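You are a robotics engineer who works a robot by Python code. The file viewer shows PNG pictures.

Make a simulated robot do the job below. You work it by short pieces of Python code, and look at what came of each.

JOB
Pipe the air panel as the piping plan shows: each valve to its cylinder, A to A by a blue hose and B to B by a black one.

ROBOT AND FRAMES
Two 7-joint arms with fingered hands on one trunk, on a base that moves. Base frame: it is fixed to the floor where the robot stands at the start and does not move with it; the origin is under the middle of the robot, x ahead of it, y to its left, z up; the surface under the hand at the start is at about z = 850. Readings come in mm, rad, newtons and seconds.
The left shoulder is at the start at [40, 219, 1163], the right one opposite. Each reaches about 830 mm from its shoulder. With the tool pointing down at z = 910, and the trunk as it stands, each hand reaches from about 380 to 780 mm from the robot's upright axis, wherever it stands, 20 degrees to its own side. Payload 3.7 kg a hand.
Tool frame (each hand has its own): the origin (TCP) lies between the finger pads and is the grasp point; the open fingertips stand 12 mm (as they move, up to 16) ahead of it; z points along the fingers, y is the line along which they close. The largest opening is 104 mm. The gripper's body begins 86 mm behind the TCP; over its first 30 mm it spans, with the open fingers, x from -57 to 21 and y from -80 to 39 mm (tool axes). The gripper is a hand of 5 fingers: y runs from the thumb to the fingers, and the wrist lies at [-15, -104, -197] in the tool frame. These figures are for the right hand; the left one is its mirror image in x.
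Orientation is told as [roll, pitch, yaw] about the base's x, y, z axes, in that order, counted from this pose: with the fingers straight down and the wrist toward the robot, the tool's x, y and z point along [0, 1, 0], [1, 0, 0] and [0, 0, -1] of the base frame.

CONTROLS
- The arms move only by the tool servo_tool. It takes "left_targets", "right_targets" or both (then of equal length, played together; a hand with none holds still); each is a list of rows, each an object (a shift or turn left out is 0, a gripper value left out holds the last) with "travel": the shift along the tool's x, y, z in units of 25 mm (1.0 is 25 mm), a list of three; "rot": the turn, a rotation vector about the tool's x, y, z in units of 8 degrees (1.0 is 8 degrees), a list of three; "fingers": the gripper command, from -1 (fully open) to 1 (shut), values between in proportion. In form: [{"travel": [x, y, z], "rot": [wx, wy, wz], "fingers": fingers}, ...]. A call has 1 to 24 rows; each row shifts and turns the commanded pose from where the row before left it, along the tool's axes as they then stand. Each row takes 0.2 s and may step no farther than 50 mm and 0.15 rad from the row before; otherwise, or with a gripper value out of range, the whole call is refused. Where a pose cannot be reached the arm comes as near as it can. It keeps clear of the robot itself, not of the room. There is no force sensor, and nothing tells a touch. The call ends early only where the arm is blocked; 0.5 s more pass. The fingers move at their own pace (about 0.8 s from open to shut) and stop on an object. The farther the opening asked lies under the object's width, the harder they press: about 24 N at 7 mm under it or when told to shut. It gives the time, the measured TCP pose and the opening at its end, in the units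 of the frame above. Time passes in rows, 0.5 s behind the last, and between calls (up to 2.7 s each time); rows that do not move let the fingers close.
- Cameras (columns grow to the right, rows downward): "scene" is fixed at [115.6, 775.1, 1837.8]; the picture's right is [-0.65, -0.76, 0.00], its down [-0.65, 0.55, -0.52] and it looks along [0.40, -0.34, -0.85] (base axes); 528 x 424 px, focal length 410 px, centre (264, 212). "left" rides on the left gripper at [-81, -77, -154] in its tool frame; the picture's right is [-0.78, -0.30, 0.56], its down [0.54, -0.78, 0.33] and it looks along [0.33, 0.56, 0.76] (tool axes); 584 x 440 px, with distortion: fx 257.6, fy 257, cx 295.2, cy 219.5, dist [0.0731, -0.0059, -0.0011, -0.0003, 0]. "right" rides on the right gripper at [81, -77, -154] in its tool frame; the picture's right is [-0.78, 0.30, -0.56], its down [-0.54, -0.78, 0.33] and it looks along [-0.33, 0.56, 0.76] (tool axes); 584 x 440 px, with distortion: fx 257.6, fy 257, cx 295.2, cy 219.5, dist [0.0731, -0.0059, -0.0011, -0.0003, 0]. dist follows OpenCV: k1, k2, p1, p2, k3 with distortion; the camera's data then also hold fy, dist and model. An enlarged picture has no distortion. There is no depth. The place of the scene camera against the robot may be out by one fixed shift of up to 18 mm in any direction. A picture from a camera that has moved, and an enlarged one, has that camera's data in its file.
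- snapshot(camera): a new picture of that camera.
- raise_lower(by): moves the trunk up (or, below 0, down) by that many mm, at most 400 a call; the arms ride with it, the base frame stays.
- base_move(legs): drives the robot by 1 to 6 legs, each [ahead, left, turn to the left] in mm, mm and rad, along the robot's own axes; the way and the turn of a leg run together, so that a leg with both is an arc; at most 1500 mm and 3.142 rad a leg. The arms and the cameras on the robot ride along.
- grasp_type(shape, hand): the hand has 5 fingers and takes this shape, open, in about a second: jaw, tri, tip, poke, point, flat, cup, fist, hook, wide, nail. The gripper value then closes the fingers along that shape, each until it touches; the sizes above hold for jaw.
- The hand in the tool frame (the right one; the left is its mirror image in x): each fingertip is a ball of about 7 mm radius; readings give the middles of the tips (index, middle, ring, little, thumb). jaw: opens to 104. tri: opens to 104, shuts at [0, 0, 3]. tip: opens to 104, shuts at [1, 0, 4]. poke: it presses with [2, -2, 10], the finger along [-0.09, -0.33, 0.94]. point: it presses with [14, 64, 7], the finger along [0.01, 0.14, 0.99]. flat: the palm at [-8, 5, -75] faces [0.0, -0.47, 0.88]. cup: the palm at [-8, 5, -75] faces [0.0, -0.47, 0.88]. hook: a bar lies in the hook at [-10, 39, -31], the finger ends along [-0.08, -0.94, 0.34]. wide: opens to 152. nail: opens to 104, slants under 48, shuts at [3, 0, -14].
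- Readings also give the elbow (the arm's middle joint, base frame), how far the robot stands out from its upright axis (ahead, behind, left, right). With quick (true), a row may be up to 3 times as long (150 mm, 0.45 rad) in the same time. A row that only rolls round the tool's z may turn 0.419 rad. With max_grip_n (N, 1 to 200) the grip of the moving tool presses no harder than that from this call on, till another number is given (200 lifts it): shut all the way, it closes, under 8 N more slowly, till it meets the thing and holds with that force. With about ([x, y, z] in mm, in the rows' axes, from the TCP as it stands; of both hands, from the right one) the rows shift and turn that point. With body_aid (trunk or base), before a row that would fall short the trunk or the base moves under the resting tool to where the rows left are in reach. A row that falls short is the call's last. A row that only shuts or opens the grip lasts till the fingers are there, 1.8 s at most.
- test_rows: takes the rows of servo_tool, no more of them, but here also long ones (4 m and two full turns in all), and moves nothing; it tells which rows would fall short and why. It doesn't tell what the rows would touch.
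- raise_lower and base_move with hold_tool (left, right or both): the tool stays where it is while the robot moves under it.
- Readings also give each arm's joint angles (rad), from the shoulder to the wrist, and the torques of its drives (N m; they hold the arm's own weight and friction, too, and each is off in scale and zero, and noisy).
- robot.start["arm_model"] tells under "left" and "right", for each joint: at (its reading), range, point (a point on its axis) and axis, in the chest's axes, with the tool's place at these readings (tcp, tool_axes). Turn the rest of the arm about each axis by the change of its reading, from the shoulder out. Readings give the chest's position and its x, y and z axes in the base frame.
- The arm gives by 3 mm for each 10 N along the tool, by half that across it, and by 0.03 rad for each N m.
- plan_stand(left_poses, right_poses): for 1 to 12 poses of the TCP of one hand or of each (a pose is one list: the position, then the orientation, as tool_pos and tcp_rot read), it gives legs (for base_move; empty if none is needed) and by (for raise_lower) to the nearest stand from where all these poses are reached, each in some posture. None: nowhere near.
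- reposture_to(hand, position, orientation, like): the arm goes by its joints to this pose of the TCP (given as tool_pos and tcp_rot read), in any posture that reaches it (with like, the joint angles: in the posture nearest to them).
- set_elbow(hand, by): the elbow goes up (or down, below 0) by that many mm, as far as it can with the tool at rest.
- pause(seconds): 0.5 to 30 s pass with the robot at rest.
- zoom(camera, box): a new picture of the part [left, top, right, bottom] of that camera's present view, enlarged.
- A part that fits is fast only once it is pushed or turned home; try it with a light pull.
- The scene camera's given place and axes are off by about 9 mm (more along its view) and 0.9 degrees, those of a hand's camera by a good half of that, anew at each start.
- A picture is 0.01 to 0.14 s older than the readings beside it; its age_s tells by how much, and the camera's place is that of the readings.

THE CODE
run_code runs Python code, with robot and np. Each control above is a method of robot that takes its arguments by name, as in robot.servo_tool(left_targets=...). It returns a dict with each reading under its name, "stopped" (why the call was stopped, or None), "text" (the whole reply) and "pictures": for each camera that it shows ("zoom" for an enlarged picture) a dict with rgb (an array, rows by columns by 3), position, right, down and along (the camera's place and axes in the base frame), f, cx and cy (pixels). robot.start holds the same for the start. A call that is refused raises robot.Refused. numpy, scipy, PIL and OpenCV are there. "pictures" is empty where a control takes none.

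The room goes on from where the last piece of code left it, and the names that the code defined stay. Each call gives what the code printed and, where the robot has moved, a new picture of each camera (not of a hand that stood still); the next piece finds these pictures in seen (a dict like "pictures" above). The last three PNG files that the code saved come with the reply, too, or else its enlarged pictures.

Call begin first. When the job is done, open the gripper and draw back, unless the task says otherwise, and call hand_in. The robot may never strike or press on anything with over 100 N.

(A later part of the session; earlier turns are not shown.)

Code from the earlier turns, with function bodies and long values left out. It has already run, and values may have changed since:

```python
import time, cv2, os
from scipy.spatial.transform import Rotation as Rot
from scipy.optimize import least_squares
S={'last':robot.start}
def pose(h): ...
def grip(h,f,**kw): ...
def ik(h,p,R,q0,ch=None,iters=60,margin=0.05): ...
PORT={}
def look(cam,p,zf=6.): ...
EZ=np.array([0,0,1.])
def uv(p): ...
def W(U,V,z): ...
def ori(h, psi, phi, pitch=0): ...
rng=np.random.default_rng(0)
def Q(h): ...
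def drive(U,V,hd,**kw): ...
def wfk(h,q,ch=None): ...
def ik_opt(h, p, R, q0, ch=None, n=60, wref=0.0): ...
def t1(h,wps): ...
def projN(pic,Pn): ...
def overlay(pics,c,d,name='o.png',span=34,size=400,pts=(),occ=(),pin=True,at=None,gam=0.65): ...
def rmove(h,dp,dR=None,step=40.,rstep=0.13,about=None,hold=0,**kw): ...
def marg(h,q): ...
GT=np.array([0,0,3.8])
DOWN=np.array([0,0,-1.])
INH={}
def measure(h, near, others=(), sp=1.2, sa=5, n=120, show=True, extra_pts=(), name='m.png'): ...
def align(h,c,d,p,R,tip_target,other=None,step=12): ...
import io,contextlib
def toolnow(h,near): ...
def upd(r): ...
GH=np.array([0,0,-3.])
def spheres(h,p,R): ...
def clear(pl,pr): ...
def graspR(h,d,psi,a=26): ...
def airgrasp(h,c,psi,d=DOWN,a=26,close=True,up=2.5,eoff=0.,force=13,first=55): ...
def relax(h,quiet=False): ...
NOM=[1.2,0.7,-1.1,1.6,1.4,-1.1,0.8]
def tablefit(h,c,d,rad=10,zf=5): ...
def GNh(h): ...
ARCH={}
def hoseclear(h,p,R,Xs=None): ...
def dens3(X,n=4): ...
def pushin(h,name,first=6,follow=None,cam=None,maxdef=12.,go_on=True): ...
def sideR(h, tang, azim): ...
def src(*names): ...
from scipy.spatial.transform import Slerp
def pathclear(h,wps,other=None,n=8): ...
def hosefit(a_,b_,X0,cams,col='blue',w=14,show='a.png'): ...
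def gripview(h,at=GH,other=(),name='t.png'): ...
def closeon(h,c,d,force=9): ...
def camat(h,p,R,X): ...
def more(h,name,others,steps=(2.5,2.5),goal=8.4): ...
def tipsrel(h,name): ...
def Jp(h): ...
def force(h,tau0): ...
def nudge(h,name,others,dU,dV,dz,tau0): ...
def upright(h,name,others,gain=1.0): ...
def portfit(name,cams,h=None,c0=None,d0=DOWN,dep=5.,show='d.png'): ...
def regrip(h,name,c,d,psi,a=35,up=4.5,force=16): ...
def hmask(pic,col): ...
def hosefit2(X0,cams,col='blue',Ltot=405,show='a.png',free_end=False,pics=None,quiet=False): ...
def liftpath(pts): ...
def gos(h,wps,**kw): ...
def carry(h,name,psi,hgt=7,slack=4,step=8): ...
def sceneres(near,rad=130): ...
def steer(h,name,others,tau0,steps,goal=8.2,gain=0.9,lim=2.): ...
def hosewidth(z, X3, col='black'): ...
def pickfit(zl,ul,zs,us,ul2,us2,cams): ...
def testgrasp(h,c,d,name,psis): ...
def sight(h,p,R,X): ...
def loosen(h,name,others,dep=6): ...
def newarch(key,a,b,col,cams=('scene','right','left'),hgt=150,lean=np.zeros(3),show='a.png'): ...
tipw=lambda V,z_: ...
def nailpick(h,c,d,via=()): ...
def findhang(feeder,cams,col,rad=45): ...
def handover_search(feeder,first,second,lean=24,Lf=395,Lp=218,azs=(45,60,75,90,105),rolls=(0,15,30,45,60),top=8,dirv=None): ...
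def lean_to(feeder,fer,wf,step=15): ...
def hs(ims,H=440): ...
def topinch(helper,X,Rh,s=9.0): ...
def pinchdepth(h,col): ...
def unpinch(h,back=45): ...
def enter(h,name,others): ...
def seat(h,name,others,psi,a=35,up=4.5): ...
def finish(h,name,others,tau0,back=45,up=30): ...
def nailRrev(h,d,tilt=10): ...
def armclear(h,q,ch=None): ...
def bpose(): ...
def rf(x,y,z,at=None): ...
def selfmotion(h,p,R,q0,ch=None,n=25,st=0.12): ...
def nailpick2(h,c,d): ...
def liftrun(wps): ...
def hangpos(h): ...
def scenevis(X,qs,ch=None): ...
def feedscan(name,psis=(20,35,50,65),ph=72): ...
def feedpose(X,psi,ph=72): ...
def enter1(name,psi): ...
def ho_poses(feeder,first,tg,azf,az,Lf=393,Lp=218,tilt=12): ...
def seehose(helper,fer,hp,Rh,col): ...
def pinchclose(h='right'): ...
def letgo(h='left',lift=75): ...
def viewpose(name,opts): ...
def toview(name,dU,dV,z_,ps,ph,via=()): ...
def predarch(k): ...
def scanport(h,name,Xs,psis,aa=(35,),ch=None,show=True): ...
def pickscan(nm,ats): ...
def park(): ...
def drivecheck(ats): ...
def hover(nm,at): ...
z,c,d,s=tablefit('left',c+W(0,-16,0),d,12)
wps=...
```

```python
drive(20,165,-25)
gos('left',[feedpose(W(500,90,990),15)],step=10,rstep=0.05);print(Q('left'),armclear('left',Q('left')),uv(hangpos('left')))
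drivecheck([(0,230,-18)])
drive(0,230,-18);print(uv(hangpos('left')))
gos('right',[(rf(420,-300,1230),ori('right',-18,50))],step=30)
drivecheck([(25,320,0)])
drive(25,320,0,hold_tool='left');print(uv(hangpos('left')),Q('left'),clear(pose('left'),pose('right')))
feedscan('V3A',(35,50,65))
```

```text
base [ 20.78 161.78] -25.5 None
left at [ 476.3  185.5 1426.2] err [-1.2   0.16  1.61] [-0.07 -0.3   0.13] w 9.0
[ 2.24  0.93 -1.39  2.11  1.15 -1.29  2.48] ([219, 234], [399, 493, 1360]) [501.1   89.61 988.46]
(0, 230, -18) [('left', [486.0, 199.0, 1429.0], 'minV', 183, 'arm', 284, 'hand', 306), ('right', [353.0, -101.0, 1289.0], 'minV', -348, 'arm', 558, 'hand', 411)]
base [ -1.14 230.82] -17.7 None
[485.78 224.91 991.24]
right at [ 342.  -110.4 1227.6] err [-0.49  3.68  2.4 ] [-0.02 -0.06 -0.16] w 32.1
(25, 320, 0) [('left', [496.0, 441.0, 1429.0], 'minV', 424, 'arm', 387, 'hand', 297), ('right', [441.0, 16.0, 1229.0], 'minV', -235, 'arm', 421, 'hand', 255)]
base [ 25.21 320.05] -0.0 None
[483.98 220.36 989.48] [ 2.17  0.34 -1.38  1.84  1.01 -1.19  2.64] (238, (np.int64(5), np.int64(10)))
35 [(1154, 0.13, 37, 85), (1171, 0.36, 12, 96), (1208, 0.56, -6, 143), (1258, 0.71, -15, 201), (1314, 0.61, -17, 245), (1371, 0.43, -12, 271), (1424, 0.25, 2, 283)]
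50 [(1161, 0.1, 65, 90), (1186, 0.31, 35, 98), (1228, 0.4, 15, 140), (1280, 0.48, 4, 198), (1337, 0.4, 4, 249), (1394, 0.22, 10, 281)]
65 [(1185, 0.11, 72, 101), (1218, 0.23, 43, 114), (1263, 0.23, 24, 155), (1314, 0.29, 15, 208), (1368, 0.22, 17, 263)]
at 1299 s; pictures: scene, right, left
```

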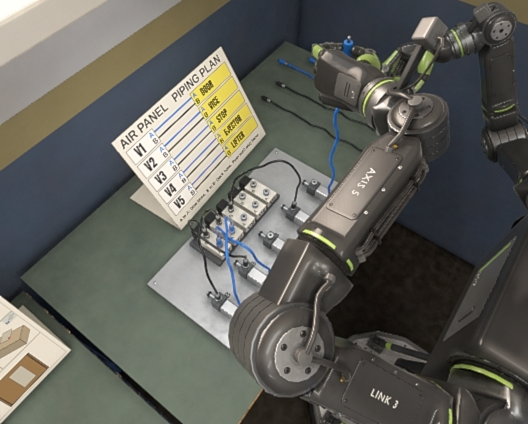

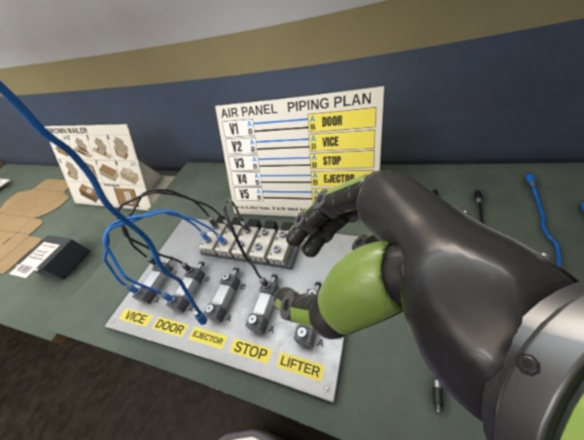

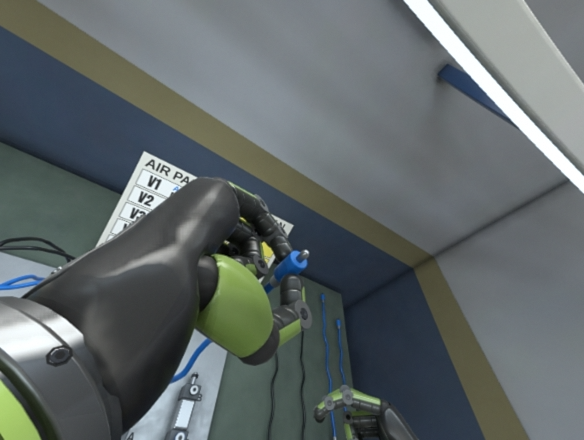

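```python
wps=[feedpose(W(540,295,985),35),feedpose(W(628,316,977),52)]
gos('left',wps,step=9,rstep=0.05);print(Q('left'),uv(np.array(S['last']['left_elbow'])))
upd(robot.set_elbow(hand='left',by=float(1215-S['last']['left_elbow'][2])));print(Q('left'),scenevis(PORT['V3A'],{'left':Q('left')}),armclear('left',Q('left')))
c=W(628,316,980)
for psi in (-40,-50,-60):
    Rg=graspR('right',DOWN,psi,46);e=Rg@np.array([np.cos(.8),0,np.sin(.8)]);Ri=graspR('right',DOWN,psi,35)
    ws=[(c-e*45-Rg@GT,Rg),(c-Rg@GT,Rg),(PORT['V3A']+[0,0,18]-Ri@GT,Ri)]
    print(psi,[int(hoseclear('right',*w).min()) for w in ws],[round(marg('right',ik_opt('right',*w,np.array([1.,0.2,-1.2,1.4,0.2,-1.3,2.1]))[0]),2) for w in ws],[clear(pose('left'),w)[0] for w in ws])
```

```text
left at [ 556.5  445.4 1415.1] err [-0.49 -1.03 -0.29] [-0.06 -0.14  0.17] w 9.0
[ 2.14  0.3  -1.56  1.52  0.84 -1.36  2.69] [ 329.9   611.99 1396.  ]
[ 1.47 -0.1  -0.54  1.53 -0.02 -1.71  1.92] 35 ([113, 125], [384, 493, 1216])
-40 [-23, 15, 26] [np.float64(0.64), np.float64(0.68), np.float64(0.67)] [214, 201, 235]
-50 [-8, 21, 28] [np.float64(0.47), np.float64(0.52), np.float64(0.53)] [211, 198, 233]
-60 [13, 27, 27] [np.float64(0.37), np.float64(0.39), np.float64(0.4)] [207, 195, 232]
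at 1309 s; pictures: scene, left
```

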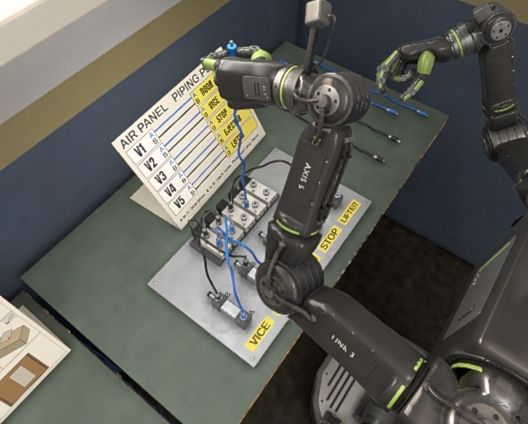

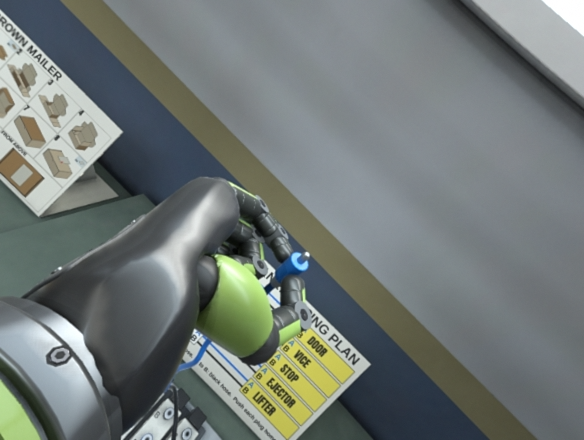

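```python
Rg=graspR('right',DOWN,-60,46)
wr=[(W(470,150,1170),ori('right',-10,45)),(W(490,270,1120),ori('right',-30,45)),(W(540,310,1040),ori('right',-52,46)),(W(572,296,995),Rg)]
print(t1('right',wr),pathclear('right',wr,n=12))
def simpath(h,wps,n=6):
    q=Q(h);cur=pose(h);o='left' if h=='right' else 'right';jo=wfk(o,Q(o))[2];Po=np.vstack([a_+(b_-a_)*np.linspace(0,1,8)[:,None] for a_,b_ in((jo[1],jo[3]),(jo[3],jo[5]))]);out=[]
    for w in wps:
        sl=Slerp([0,1],Rot.from_matrix([cur[1],w[1]]));m=[];ac=[];oc=[]
        for t in np.linspace(0,1,n+1)[1:]:
            P_=(cur[0]+(w[0]-cur[0])*t,sl(t).as_matrix());q,ok=ik(h,*P_,q);m.append(marg(h,q) if ok else -1);ac.append(min(armclear(h,q)[0]));A,r=spheres(h,*P_);oc.append((np.linalg.norm(A[:,None]-Po,axis=2)-r[:,None]-65).min())
        out.append((round(float(min(m)),2),min(ac),int(min(oc)),uv(wfk(h,q)[2][3]).round().astype(int).tolist()));cur=w
    return out
print(simpath('right',wr))
```

```text
every row is in reach [(176, 125), (99, 67), (99, 40), (158, 20)]
[(0.23, 308, 166, [232, -120, 1066]), (0.13, 223, 59, [299, -14, 1042]), (0.14, 165, 42, [296, 56, 1013]), (0.16, 118, 48, [288, 61, 1003])]
at 1310 s; pictures: scene
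```

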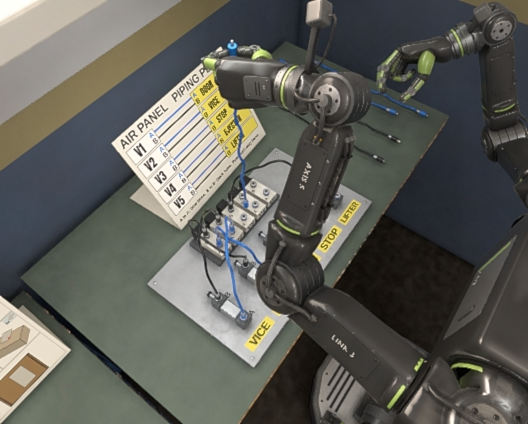

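```python
gos('right',wr[:1],step=30);relax('right')
gos('right',wr[1:],step=20,rstep=0.08);relax('right');upd(robot.pause(seconds=1.5))
c,d=findhang('left',['right','scene'],'blue',22)
```

```text
right at [ 422.7  254.5 1170.1] err [-0.14  0.14 -0.1 ] [-0.09  0.05  0.22] w 32.1
right relax [ 0.69  0.76 -0.1   2.29  1.14 -1.58  1.28] -> [ 1.02  1.21 -0.65  2.28  1.29 -1.1   1.47] aim [ 1.05  1.23 -0.7   2.28  1.29 -1.07  1.48] dz 119
right at [486.7 420.2 994.9] err [1.33 0.08 0.1 ] [ 0.23 -0.08 -0.22] w 32.1
right relax [ 0.97  0.28 -1.28  1.87  0.02 -1.82  2.48] -> [ 0.53  0.01 -0.77  1.87 -0.47 -1.7   1.92] aim [ 0.5  -0.02 -0.74  1.86 -0.5  -1.67  1.89] dz -101
[635.21 312.14 984.41] [ 0.02 -0.01 -1.  ] [0.49, 0.42] [0.6 0.6] offset [  -8.    6. -431.]
at 1319 s; pictures: scene, right, f.png
```

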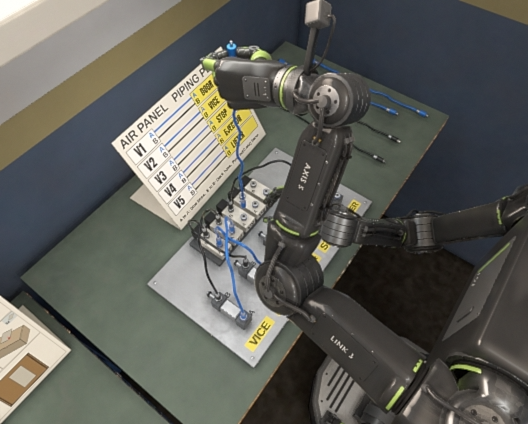

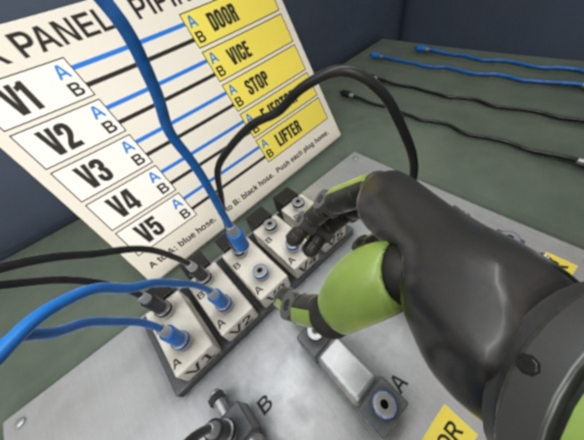

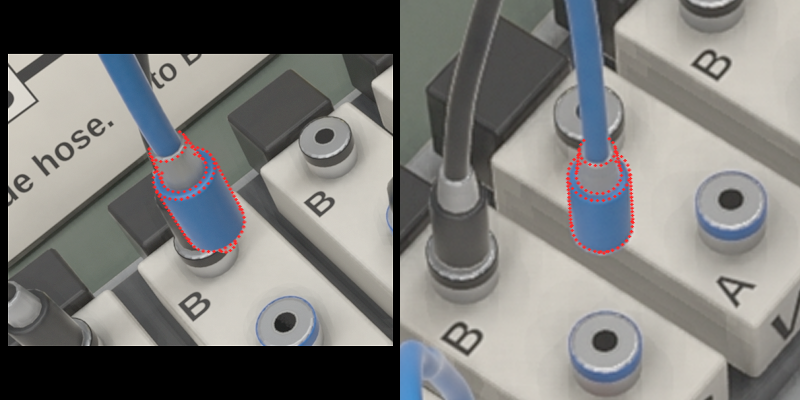

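```python
print(uv(np.array(S['last']['right_elbow'])))
upd(robot.set_elbow(hand='right',by=float(1060-S['last']['right_elbow'][2])));print(Q('right'),uv(np.array(S['last']['right_elbow'])))
res=airgrasp('right',c,-58,DOWN,a=45,eoff=-0.3,up=2.3,force=9,first=35)
print(Q('right'),uv(np.array(S['last']['right_elbow'])))
```

```text
[241.64 111.94 964.5 ]
[ 0.97  0.28 -1.27  1.87  0.02 -1.83  2.48] [ 324.74   30.83 1060.6 ]
right at [521.  423.  985.7] err [-1.69  0.78  1.4 ] [-0.14 -0.18  0.06] w 32.1
[638.12 311.75 981.18] [ 0.01 -0.01 -1.  ] [0.51]
[637.   311.41 984.16] [ 0.02 -0.01 -1.  ] [0.51]
off e,y,d [0.4 1.5 2.6] [0.5]
off e,y,d [ 0.5 -0.9 -0.4] [0.52]
[[8.4, 9.0, 4.2], [-8.1, 8.5, 3.5], [-25.8, -3.9, -65.3], [-37.1, -5.6, -70.8], [1.8, -12.7, 3.2]]
right in hand [-0.54  0.73  6.15] [-0.58 -0.07  0.81] a=35.6 [0.5] w 6.4
[ 1.03  0.22 -1.25  1.6   0.08 -1.62  2.42] [ 339.02   54.15 1073.9 ]
at 1328 s; pictures: scene, right, o.png, ih_right.png
```

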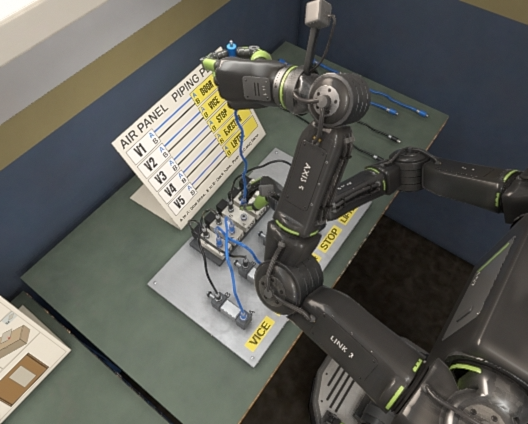

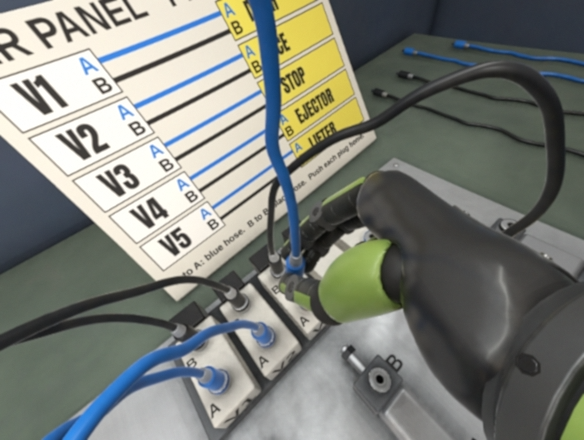

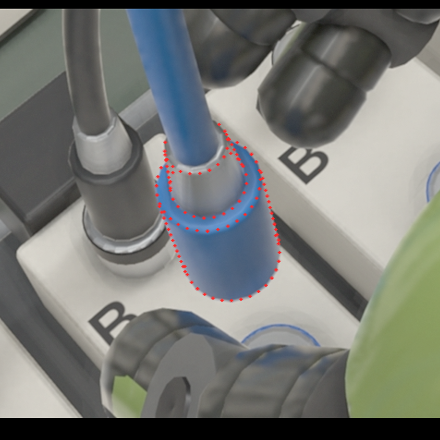

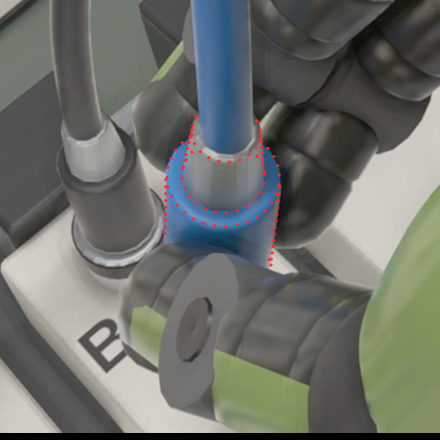

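```python
def axis_from_tips(h,name):
    near=PORT[name];p,R=toolnow(h,near);f=np.array([uv(p+R@q-near) for q in np.array(S['last'][h+'_fingertips'])[[0,1,4]]])
    s=least_squares(lambda x:np.linalg.norm(f[:,:2]-x,axis=1)-np.array([12.2,12.9,10.5]),[0,0]);return s.x.round(1),f[:,2].round(1),s.fun.round(1)
near=PORT['V3A'];h='right';carry(h,'V3A',-50,slack=7);c,d,p,R=measure(h,near,['scene'])
align(h,c,d,p,R,near+[0,0,4]);rmove('left',[0,0,-6],step=6);c,d,p,R=measure(h,near,['scene'],sp=1.0,sa=4,n=160)
print(axis_from_tips(h,'V3A'),uv(c-near),armclear('left',Q('left')),armclear('right',Q('right')))
```

```text
left [ 650.  307. 1365.] err [-1.9 -0.7  0.1] [ 0.  -0.  -0.1] w 8.1 [ 1.42  0.04 -0.73  1.62  0.09 -1.67  2.12]
right [640. 307. 944.] err [-1.3 -1.4 -0.4] [ 0.1  0.  -0.2] w 6.4 [ 1.04  0.22 -1.32  1.5   0.14 -1.51  2.26]
 reg right [-1.49 -0.06 -1.37] ['v3A', 'v3B', 'v2A', 'ejB', 'v1A'] res 0.7
right in hand [ 0.53 -0.85  3.68] [-0.55 -0.05  0.84] [0.48, 0.48] w 6.4 | tip-port [-1.42  2.34  8.68] tilt [2.3 0.6]
 reg right [-0.55 -0.83 -1.03] ['v3A', 'v3B', 'v2A', 'ejB', 'v1A'] res 0.7
right in hand [ 0.49 -1.73  3.38] [-0.58 -0.15  0.8 ] [0.47, 0.5] w 6.0 | tip-port [-2.97  1.02  4.85] tilt [-5.2  2.4]
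(array([-1.2, -0. ]), array([30.3, 20.4, 25. ]), array([0.1, 0.1, 0.1])) [-1.1   0.17 25.25] ([116, 128], [387, 539, 1195]) ([185, 71], [344, 51, 1081])
at 1331 s; pictures: scene, right, left, m.png
```

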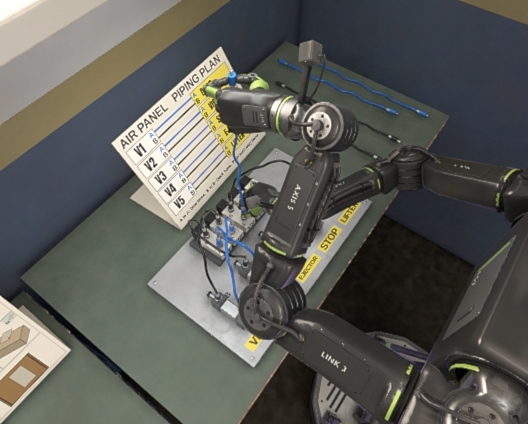

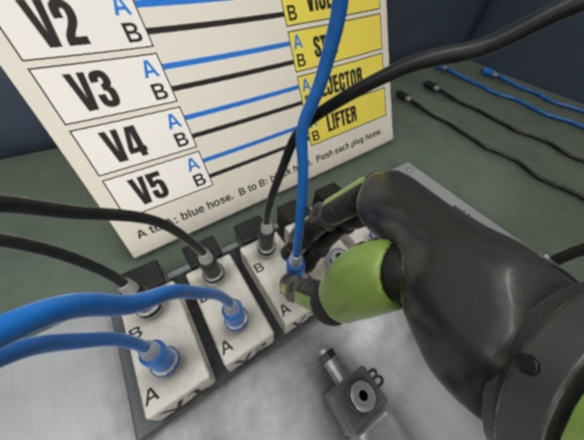

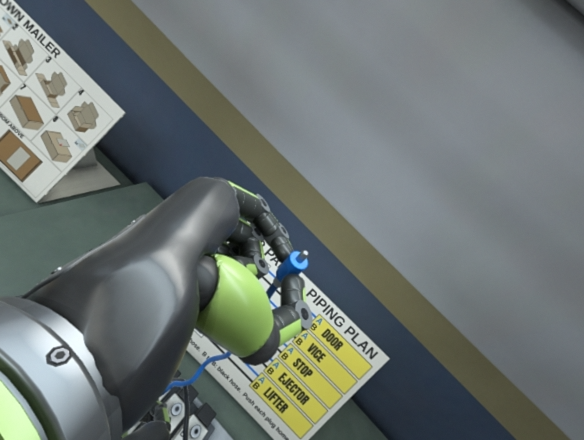

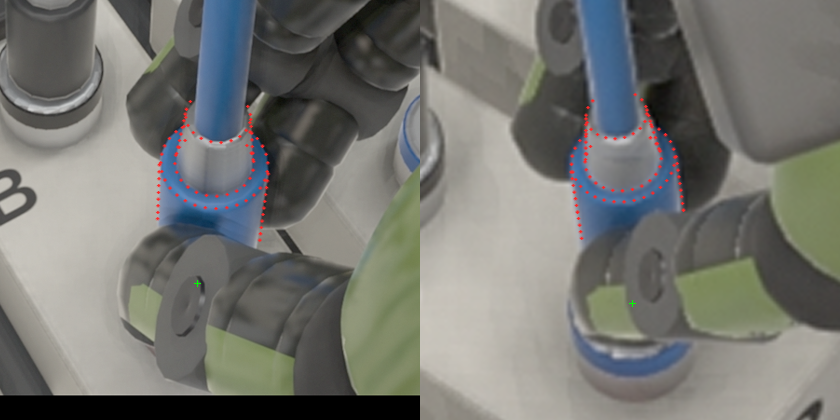

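```python
def avgmeasure(h,near,others,k=4):
    res=[];g0=INH[h]
    for i in range(k):
        INH[h]=(g0[0]+rng.normal(0,0.4,3),(lambda v:v/np.linalg.norm(v))(np.array([g0[1][0],-0.04,g0[1][2]])))
        S['fullt_'+h]=None
        with contextlib.redirect_stdout(io.StringIO()):c,d,p,R=measure(h,near,others,sp=1.2,sa=5,n=120)
        res.append(np.r_[INH[h][0],INH[h][1]]);print(INH[h][0].round(1),INH[h][1].round(2),uv(c+20.5*d-near).round(1))
    m=np.median(res,0);INH[h]=(m[:3],m[3:]/np.linalg.norm(m[3:]));p,R=toolnow(h,near);c,d=p+R@INH[h][0],R@INH[h][1];print('->',uv(c+20.5*d-near).round(1),np.degrees(uv(d)[:2]).round(1));return c,d,p,R
c,d,p,R=avgmeasure('right',near,['scene'],5)
```

```text
[ 0.3 -1.8  3.5] [-0.59 -0.16  0.79] [-3.3  1.1  4.7]
[ 0.  -1.4  4.1] [-0.58 -0.15  0.8 ] [-2.7  0.8  4. ]
[ 0.1 -1.4  4.2] [-0.58 -0.15  0.8 ] [-2.7  0.8  4. ]
[-0.2 -1.1  4.5] [-0.58 -0.15  0.8 ] [-2.6  0.6  3.6]
[ 0.2 -1.7  3.7] [-0.58 -0.16  0.8 ] [-3.2  1.2  4.4]
-> [-2.8  0.8  4. ] [-5.5  2.5]
at 1331 s; pictures: m.png
```

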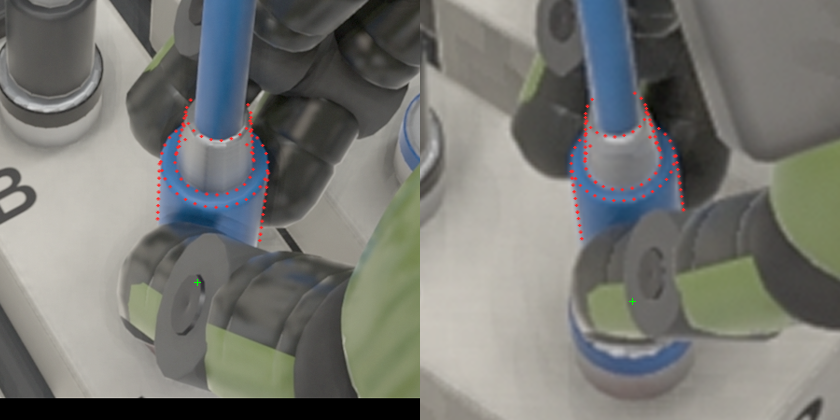

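```python
align(h,c,d,p,R,near+[0,0,3.3]);c,d,p,R=measure(h,near,['scene'],sp=1.0,sa=4,n=160);print(axis_from_tips(h,'V3A'))
if abs(d[2])>np.cos(np.radians(4.5)):
    t,cmd=pushin(h,'V3A',go_on=False);S['tau0']=np.array(S['last'][h+'_joint torques'][:4]);S['defl']=t[2]-cmd
    rmove('left',[0,0,-4],step=4)
    dep=steer(h,'V3A',['scene'],S['tau0'],(2.5,2.5),goal=4.5,gain=0.7,lim=1.3)
```

```text
reg right [-0.43  0.26 -1.48] ['v3A', 'v3B', 'v2A', 'v2B', 'ejB', 'pejB'] res 0.6
right in hand [-0.03 -1.18  4.55] [-0.56 -0.15  0.81] [0.47, 0.49] w 6.0 | tip-port [ 0.81 -0.51  2.61] tilt [1.2 1.1]
(array([-1. , -1.1]), array([30.5, 20.1, 23. ]), array([-0., -0., -0.]))
 centred [-0.07  0.54  1.17] 1
cmd -4.8 [-0.72  0.44 -2.84] [16.26, -1.23, 4.25, 0.28] 6.0
first step: not clearly in
[0. 0.] 2.5 defl 3.3 depth 1.8 tilt [-0.2  0.6] a 35 mid 12.5 [0.47, 0.48] 5.2 F [-1. -0. -0.]
[-0.  0.] 2.5 defl 3.8 depth 2.5 tilt [-0.9  1. ] a 36 mid 11.4 [0.47, 0.48] 7.4 F [-2.  0. -2.]
at 1338 s; pictures: scene, right, left, m.png
```

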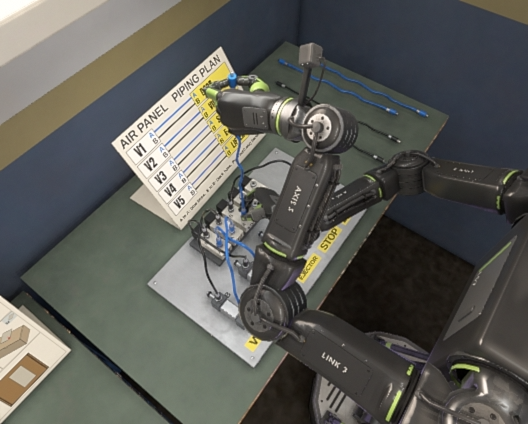

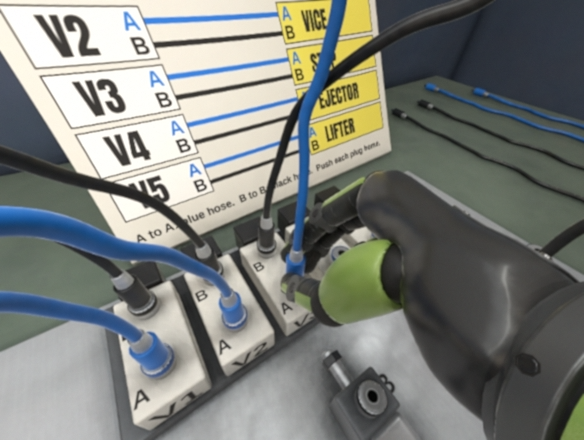

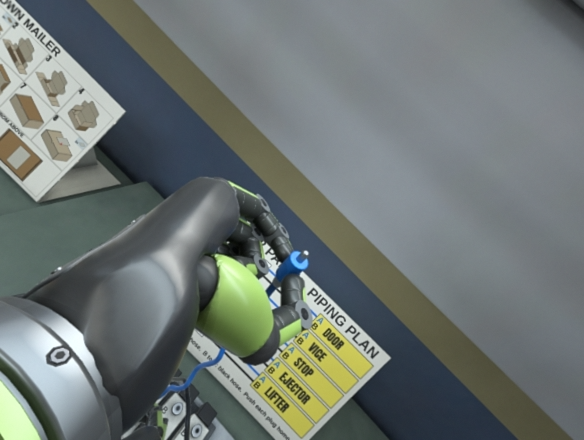

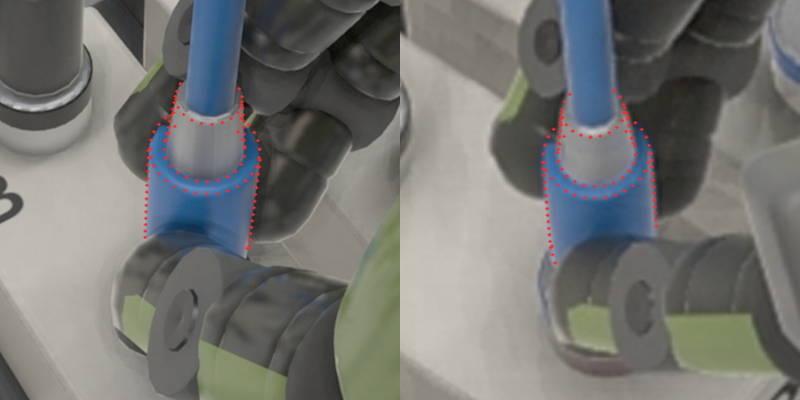

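```python
dep=steer(h,'V3A',['scene'],S['tau0'],(2.5,2.5,2),goal=4.3,gain=0.7,lim=1.3)
if dep>3.2:c,d=loosen(h,'V3A',['scene'],4)
```

```text
[-0.  0.] 2.5 defl 6.6 depth 3.3 tilt [-1.7  1.1] a 36 mid 10.6 [0.48, 0.48] 7.1 F [-0. -0. -4.]
[-0.  0.] 2.5 defl 7.3 depth 4.4 tilt [-2.5  2.3] a 36 mid 9.5 [0.49, 0.48] 7.5 F [-4. -2. -4.]
V3A depth 5.4 tilt [-2.9  3.2] [0.49, 0.44]
at 1342 s; pictures: scene, right, m.png, d.png
```

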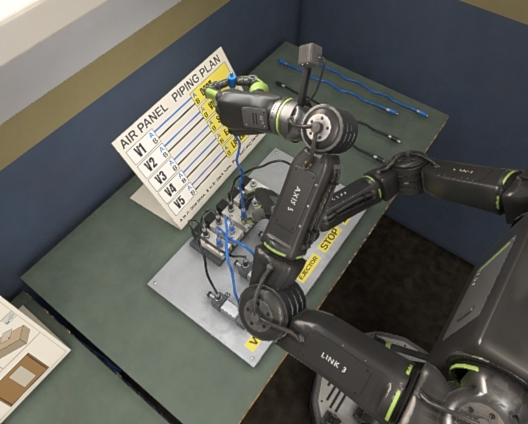

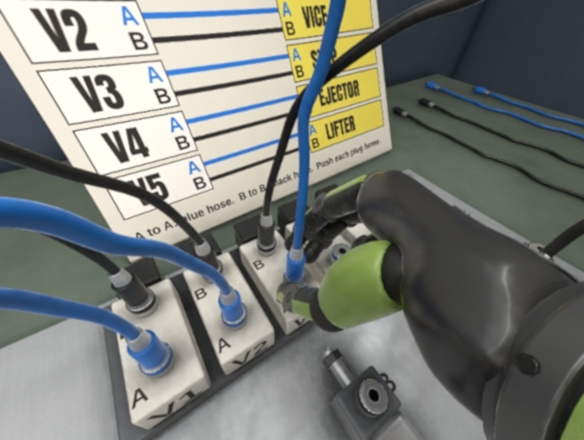

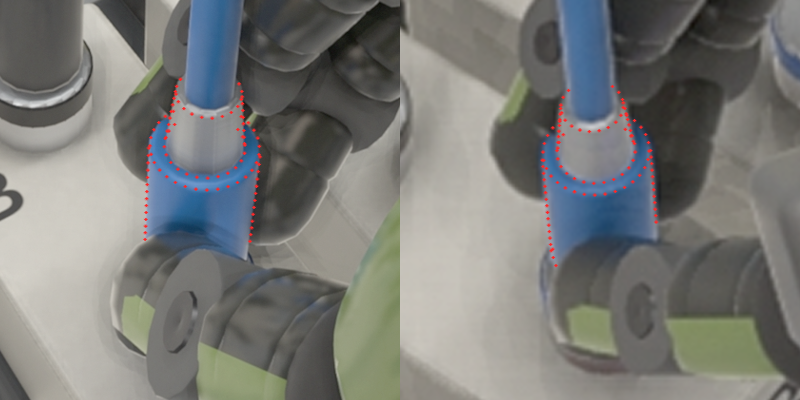

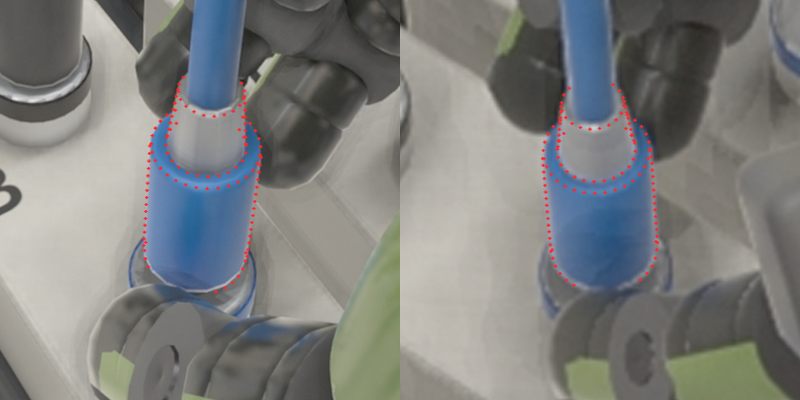

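```python
regrip('right','V3A',c,d,-50,a=36,up=4.8,force=16)
dep=steer('right','V3A',['scene'],S['tau0'],(3.5,3.5,3,2.5,2.5,2,2),gain=0.6,lim=1.3,goal=7.6)
```

```text
off [-0.4 -0.1  0.3]
index [11.4 -3.9 23.4] r 12.0
middle [  2.5 -13.1  13.8] r 13.3
ring [-48.3 -36.6  59.7] r 60.5
little [-59.  -42.7  57.5] r 72.8
thumb [-5.8  7.2 20.5] r 9.2
[-0.8  1. ] 3.5 defl 0.1 depth 6.4 tilt [-3.7  6.3] a 34 mid 12.7 [0.46, 0.42] 3.9 F [-8. -2. -1.]
[-0.7  1.1] 3.5 defl 4.8 depth 5.9 tilt [-3.9  6.1] a 35 mid 12.7 [0.45, 0.43] 4.5 F [-2.  2. -8.]
[-0.7  1.1] 3 defl 5.4 depth 5.4 tilt [-2.1  3.3] a 36 mid 11.5 [0.46, 0.44] 4.6 F [ -3.   2. -11.]
[-0.5  0.7] 2.5 defl 5.5 depth 9.2 tilt [-0.8  2.5] a 35 mid 8.6 [0.46, 0.44] 4.5 F [-7.  1. -8.]
at 1350 s; pictures: scene, right, m.png
```

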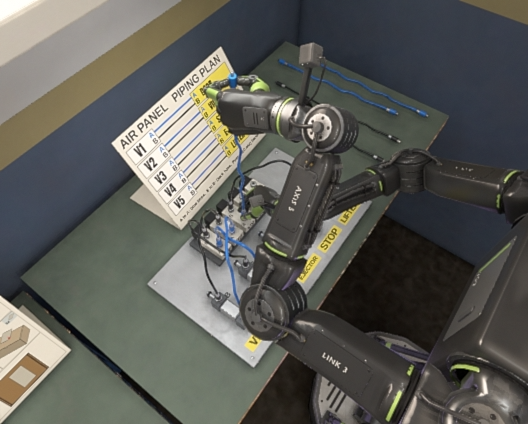

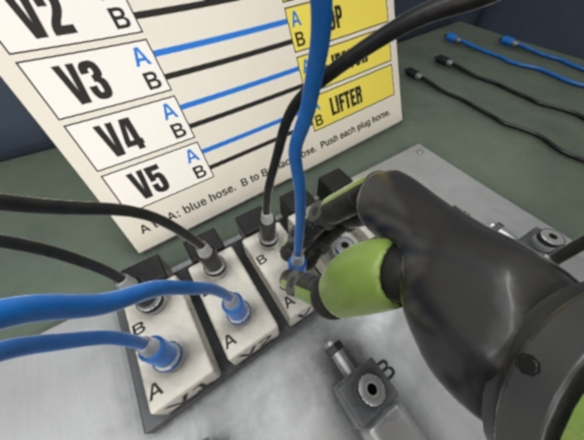

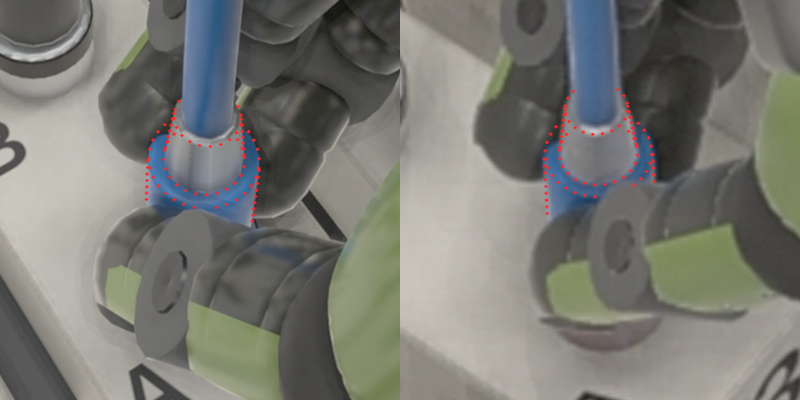

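```python
finish('right','V3A',['scene'],S['tau0'],back=25,up=18)
def search2(first,dirs,leans=(24,),azs=(45,60,75,90,105),pitches=(0,15,30),Lp=225,top=10):
    out=[]
    for da in dirs:
      for lean in leans:
        dv=W(np.cos(np.radians(da)),np.sin(np.radians(da)),0);tg=dv*np.sin(np.radians(lean))+EZ*np.cos(np.radians(lean))
        fer,wf,hp,_=ho_poses('left',first,tg,-50,0,398,Lp);line=np.linspace(fer+tg*40,fer+tg*398,30);Y=np.vstack([dens3(x) for x in ARCH.values()]);hl=np.linalg.norm(line[:,None]-Y,axis=2).min()-6
        for az in azs:
            for pt in pitches:
                Rh=pitchR(sideR('right',tg,az),pt);ph=hp-Rh@GH;q,ok=ik_opt('right',ph,Rh,np.array(NOM))
                if ok:out.append((min(hoseclear('right',ph,Rh).min(),35)+15*min(marg('right',q),.5)-0.2*pt,da,lean,az,pt,int(hoseclear('right',ph,Rh).min()),clear(wf,(ph,Rh))[0],round(marg('right',q),2),int(hl),armclear('right',q)[0]))
    out.sort(key=lambda t:-t[0])
    for o in out[:top]:print('dir %d lean %d az %d pitch %d | hoses %d hands %d marg %.2f line %d'%o[1:9],o[9])
def pitchR(R,deg):return R@Rot.from_rotvec([0,-np.radians(deg),0]).as_matrix()
print(uv(pitchR(sideR('right',EZ,90),20)[:,2]))
search2('V3A',(-150,-165,180))
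```

```text
(0, 0, 2.5) defl 7.7 depth 10.2 tilt [-2.6  4.2] a 35 c [-1.7  1.6  5.6] [0.46, 0.44] 4.5 F [ -3.   2. -12.]
(0, 0, 2) defl 9.6 depth 10.4 tilt [-2.7  4.4] a 35 c [-1.8  1.5  5.6] [0.47, 0.44] 4.6 F [ -2.   3. -16.]
(0, 0, np.float64(-15.100000000000023)) defl -4.1 depth 10.3 tilt [-0.2  3.2] a 33 c [-3.2  2.1  7. ] [0.46, 0.42] 4.1 F [-8. -3.  7.]
V3A depth 9.6 tilt [1.8 0.8] [0.48, 0.41]
[ 0.    0.94 -0.34]
dir 180 lean 24 az 45 pitch 15 | hoses 34 hands 59 marg 0.40 line 51 [321, 157]
dir 180 lean 24 az 105 pitch 30 | hoses 43 hands 65 marg 0.64 line 51 [341, 130]
dir 180 lean 24 az 90 pitch 30 | hoses 39 hands 56 marg 0.48 line 51 [339, 137]
dir 180 lean 24 az 75 pitch 30 | hoses 37 hands 41 marg 0.37 line 51 [322, 149]
dir 180 lean 24 az 45 pitch 30 | hoses 44 hands 17 marg 0.33 line 51 [276, 183]
dir 180 lean 24 az 60 pitch 30 | hoses 39 hands 29 marg 0.32 line 51 [300, 164]
dir 180 lean 24 az 60 pitch 15 | hoses 29 hands 76 marg 0.40 line 51 [332, 135]
dir -165 lean 24 az 105 pitch 30 | hoses 30 hands 65 marg 0.70 line 50 [345, 131]
dir 180 lean 24 az 45 pitch 0 | hoses 24 hands 103 marg 0.38 line 51 [359, 129]
dir -165 lean 24 az 45 pitch 30 | hoses 29 hands 16 marg 0.30 line 50 [299, 174]
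at 1357 s; pictures: scene, right, m.png, d.png
```

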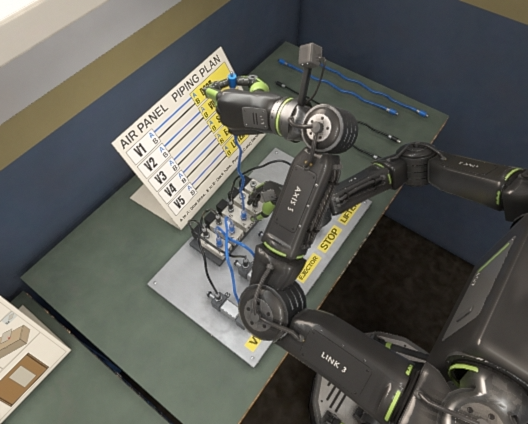

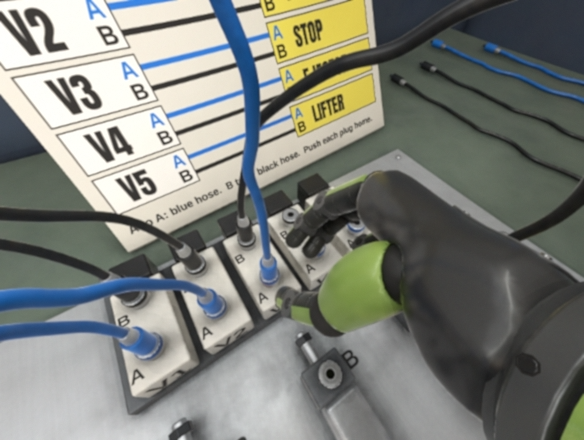

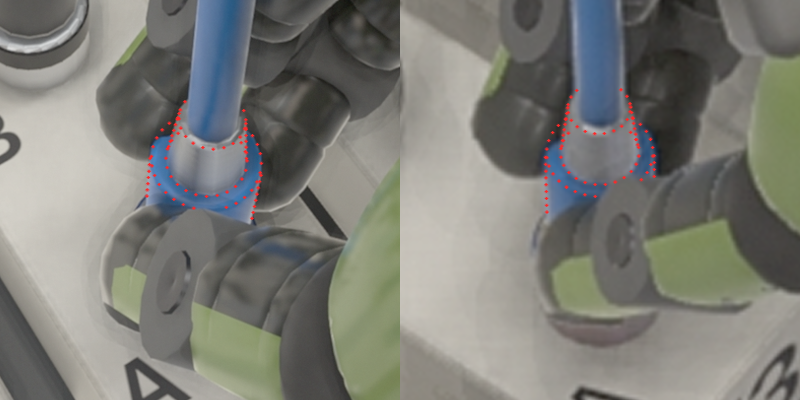

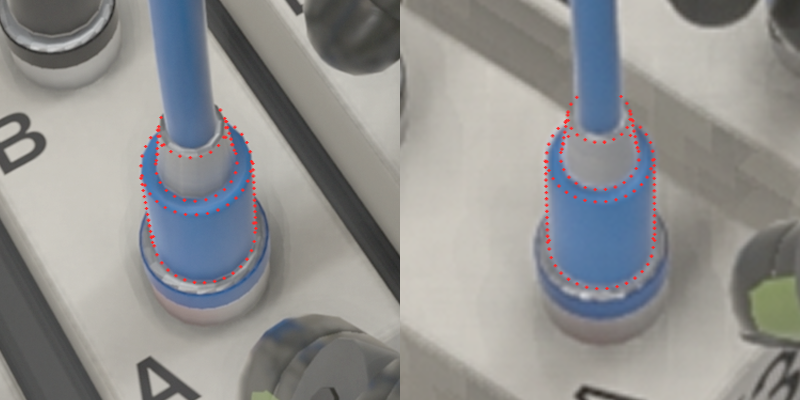

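```python
wr=[(W(580,305,990),ori('right',-55,40)),(W(530,305,1050),ori('right',-50,45)),(W(490,270,1120),ori('right',-30,45)),(W(490,160,1200),ori('right',-5,55))]
print(pathclear('right',wr,n=12),simpath('right',wr))
gos('right',wr,step=20,rstep=0.08);relax('right')
tg=W(-np.sin(np.radians(22)),0,np.cos(np.radians(22)));fer,wf,hp,Rh=ho_poses('left','V3A',tg,-55,100,Lf=396,Lp=230);Rh=pitchR(Rh,22)
print(t1('left',[wf]),clear(wf,pose('right')),simpath('left',[wf]),np.linalg.norm(pose('left')[0]+pose('left')[1]@(GNh('left')+[21,0,0])-fer))
pre=hp-Rh@GH-Rh[:,2]*55;print([int(hoseclear('right',q,Rh).min()) for q in (pre+Rh@[0,40,0],pre+Rh@[0,-8,10],hp-Rh@GH)],[clear(wf,(q,Rh))[0] for q in (pre+Rh@[0,40,0],pre+Rh@[0,-8,10],hp-Rh@GH)])
```

```text
[(135, 8), (86, 21), (49, 43), (49, 67)] [(0.24, 84, 80, [338, 32, 1073]), (0.12, 124, 29, [337, 11, 1083]), (0.14, 181, 28, [314, -71, 1121]), (0.15, 243, 50, [188, -190, 1171])]
right at [ 438.7  268.2 1199.5] err [1.01 0.8  0.5 ] [-0.1  -0.13 -0.16] w 27.9
right relax [ 0.99  1.19 -0.62  2.15  1.47 -0.93  1.32] -> [ 0.99  1.19 -0.62  2.15  1.47 -0.93  1.32] aim [ 0.96  1.16 -0.57  2.15  1.45 -0.97  1.32] dz -9
every row is in reach (153, (np.int64(0), np.int64(0))) [(0.18, 110, 232, [341, 620, 1089])] 398.9410067091726
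[71, 46, 36] [115, 122, 85]
at 1361 s; pictures: scene, right
```

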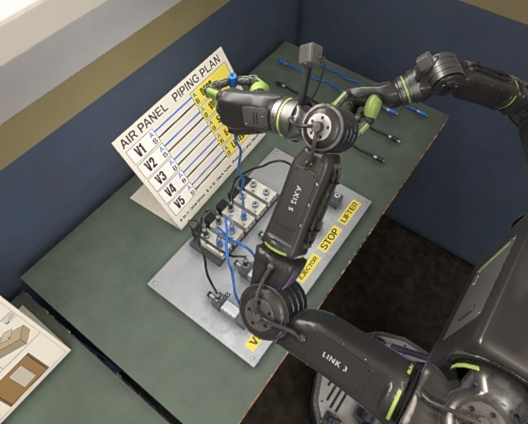

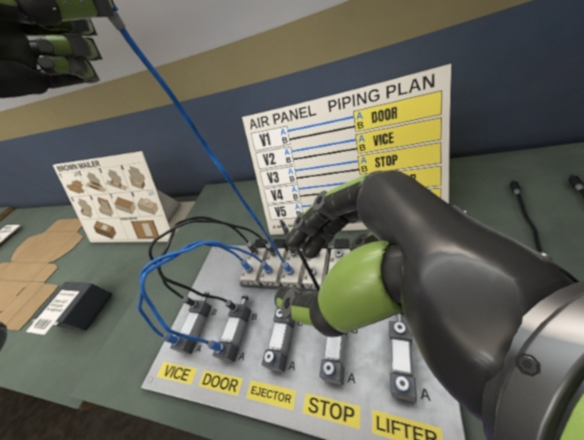

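```python
drive(-10,285,0,hold_tool='left')
fer,wf,hp,Rh=ho_poses('left','V3A',tg,-55,100,Lf=391,Lp=228);Rh=pitchR(Rh,22)
lean_to('left',fer,wf);relax('left');print(Q('left'),armclear('left',Q('left')),scenevis(hp,{'left':Q('left')}))
X=seehose('right',fer,hp,Rh,'blue');print(Q('right'))
```

```text
base [-11.14 286.03] -0.3 None
left at [ 417.5  400.2 1323.1] err [-0.02 -0.63  0.43] [-0.07  0.21 -0.23] w 8.7
left relax [ 0.98  0.42 -0.77  2.27 -0.07 -1.19  2.18] -> [ 0.92  0.35 -0.69  2.27 -0.07 -1.19  2.08] aim [ 0.91  0.36 -0.69  2.26 -0.07 -1.17  2.08] dz -20
[ 0.92  0.35 -0.69  2.27 -0.07 -1.19  2.08] ([164, 172], [283, 599, 1065]) 6
clear [(115, 70)]
[[641, 307, 944], [624, 321, 960], [611, 332, 980], [602, 344, 1004], [603, 348, 1030], [601, 352, 1058], [593, 356, 1084], [592, 348, 1109], [590, 332, 1132], [584, 312, 1150], [571, 297, 1167], [562, 290, 1190], [551, 290, 1214], [534, 291, 1236], [520, 288, 1261], [508, 293, 1285], [495, 307, 1305]]
[ 0.93  0.64 -0.75  1.74  1.48 -0.56  0.65]
at 1371 s; pictures: scene, right, left, b.png
```

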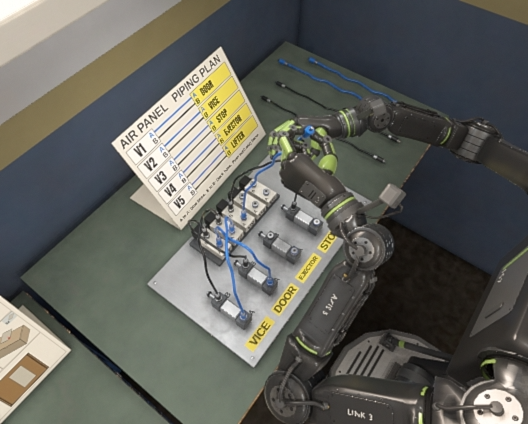

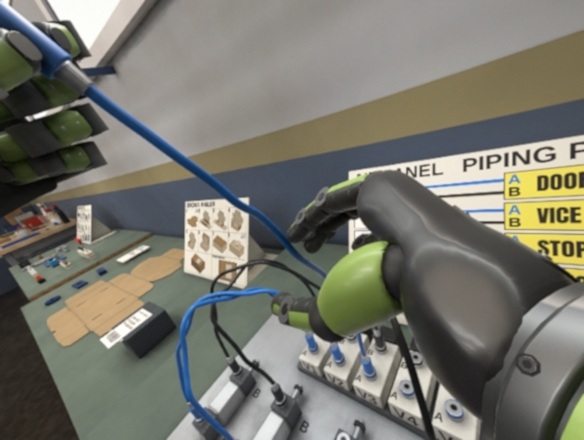

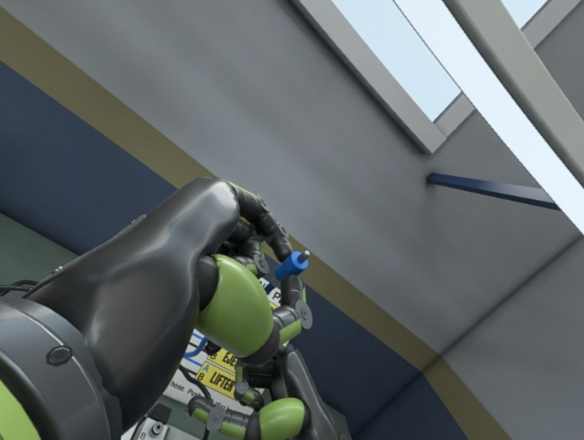

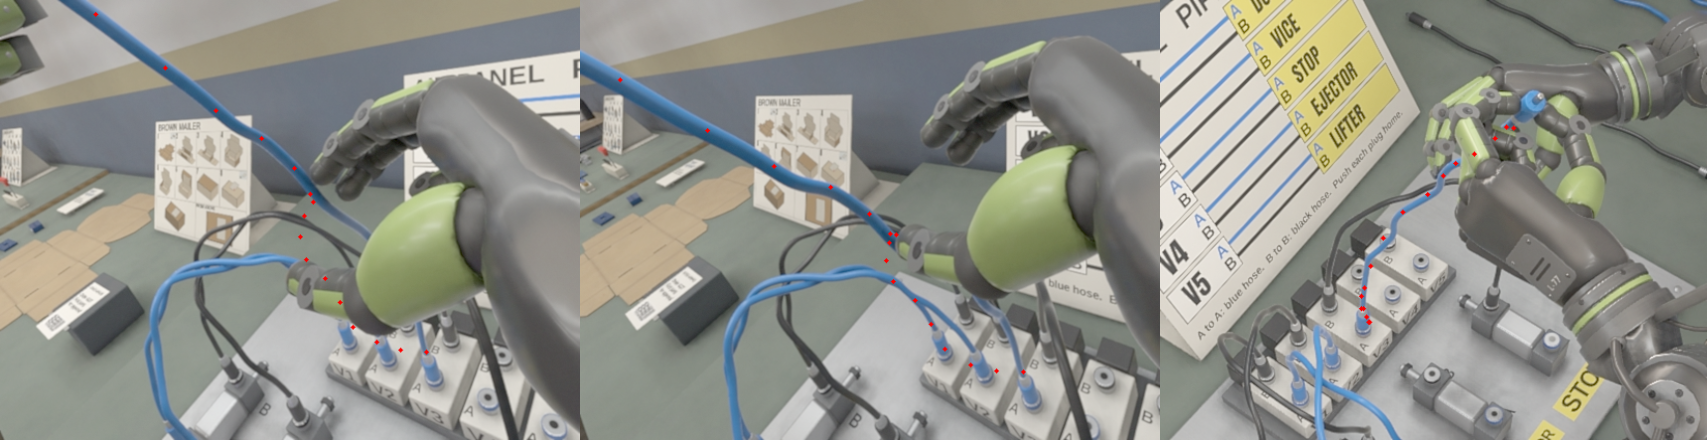

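```python
_hm=hmask
def hmask(pic,col,skip=None):
    im=pic['rgb'].astype(float)
    if col=='blue':m=(im[...,2]-im[...,0]>38)&(im[...,2]>im[...,1]+12)&(im[...,0]<0.62*im[...,2])&(im[...,2]>70)
    else:
        gr=im.mean(2).astype(np.float32);bg=cv2.morphologyEx(gr,cv2.MORPH_CLOSE,cv2.getStructuringElement(cv2.MORPH_ELLIPSE,(21,21)));m=(gr<0.72*bg)&(gr<95)&(im[...,2]-im[...,0]<25)
    m=m.astype(np.uint8);d_in=cv2.distanceTransform(m,cv2.DIST_L2,5);ridge=((d_in>=cv2.dilate(d_in,np.ones((3,3)))-0.5)&(m>0)).astype(np.uint8)
    for k,x in ARCH.items():
        if k in S.get('mask',()) and (k[-1]=='A')==(col=='blue'):
            Y=dens3(x,6);dep=(Y-pic['position'])@pic['along']
            for q,D_ in zip(projN(pic,Y),dep):
                if D_>30 and np.all(np.abs(q)<3000):cv2.circle(ridge,(int(q[0]),int(q[1])),int(11*pic['f']/D_),0,-1)
    return cv2.GaussianBlur(cv2.distanceTransform((ridge==0).astype(np.uint8),cv2.DIST_L2,5),(0,0),1.0)
def seehose(helper,fer,hp,Rh,col):
    feeder='left';pre=hp-Rh@GH-Rh[:,2]*55;S['mask']=list(ARCH)
    print('clear',pathclear(helper,[(pre+Rh@[0,40,0],Rh)]))
    gos(helper,[(pre+Rh@[0,40,0],Rh)],step=25,rstep=0.1,quiet=True);grip(helper,0.25);upd(robot.pause(seconds=0.5));v2=look(helper,hp,1.5)
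    gos(helper,[(pre+Rh@[0,-12,5],Rh)],step=20,quiet=True);v1=look(helper,hp,1.5)
    p,R=pose(feeder);top=p+R@(GNh(feeder)+[21,0,2]);S['views']=[v1,v2,look('scene',hp,2.5)]
    X=hosefit2(np.linspace(fer,top,17),None,col,Ltot=412,pics=S['views'],show='b.png');S['mask']=();return X
X=seehose('right',fer,hp,Rh,'blue')
```

```text
clear [(116, 42)]
[[641, 307, 944], [624, 319, 962], [613, 329, 984], [615, 334, 1010], [611, 337, 1037], [606, 338, 1065], [602, 340, 1094], [597, 335, 1122], [589, 319, 1141], [577, 302, 1156], [565, 293, 1174], [558, 293, 1198], [547, 298, 1219], [535, 303, 1241], [522, 297, 1264], [509, 296, 1287], [495, 307, 1306]]
at 1376 s; pictures: scene, right, b.png
```

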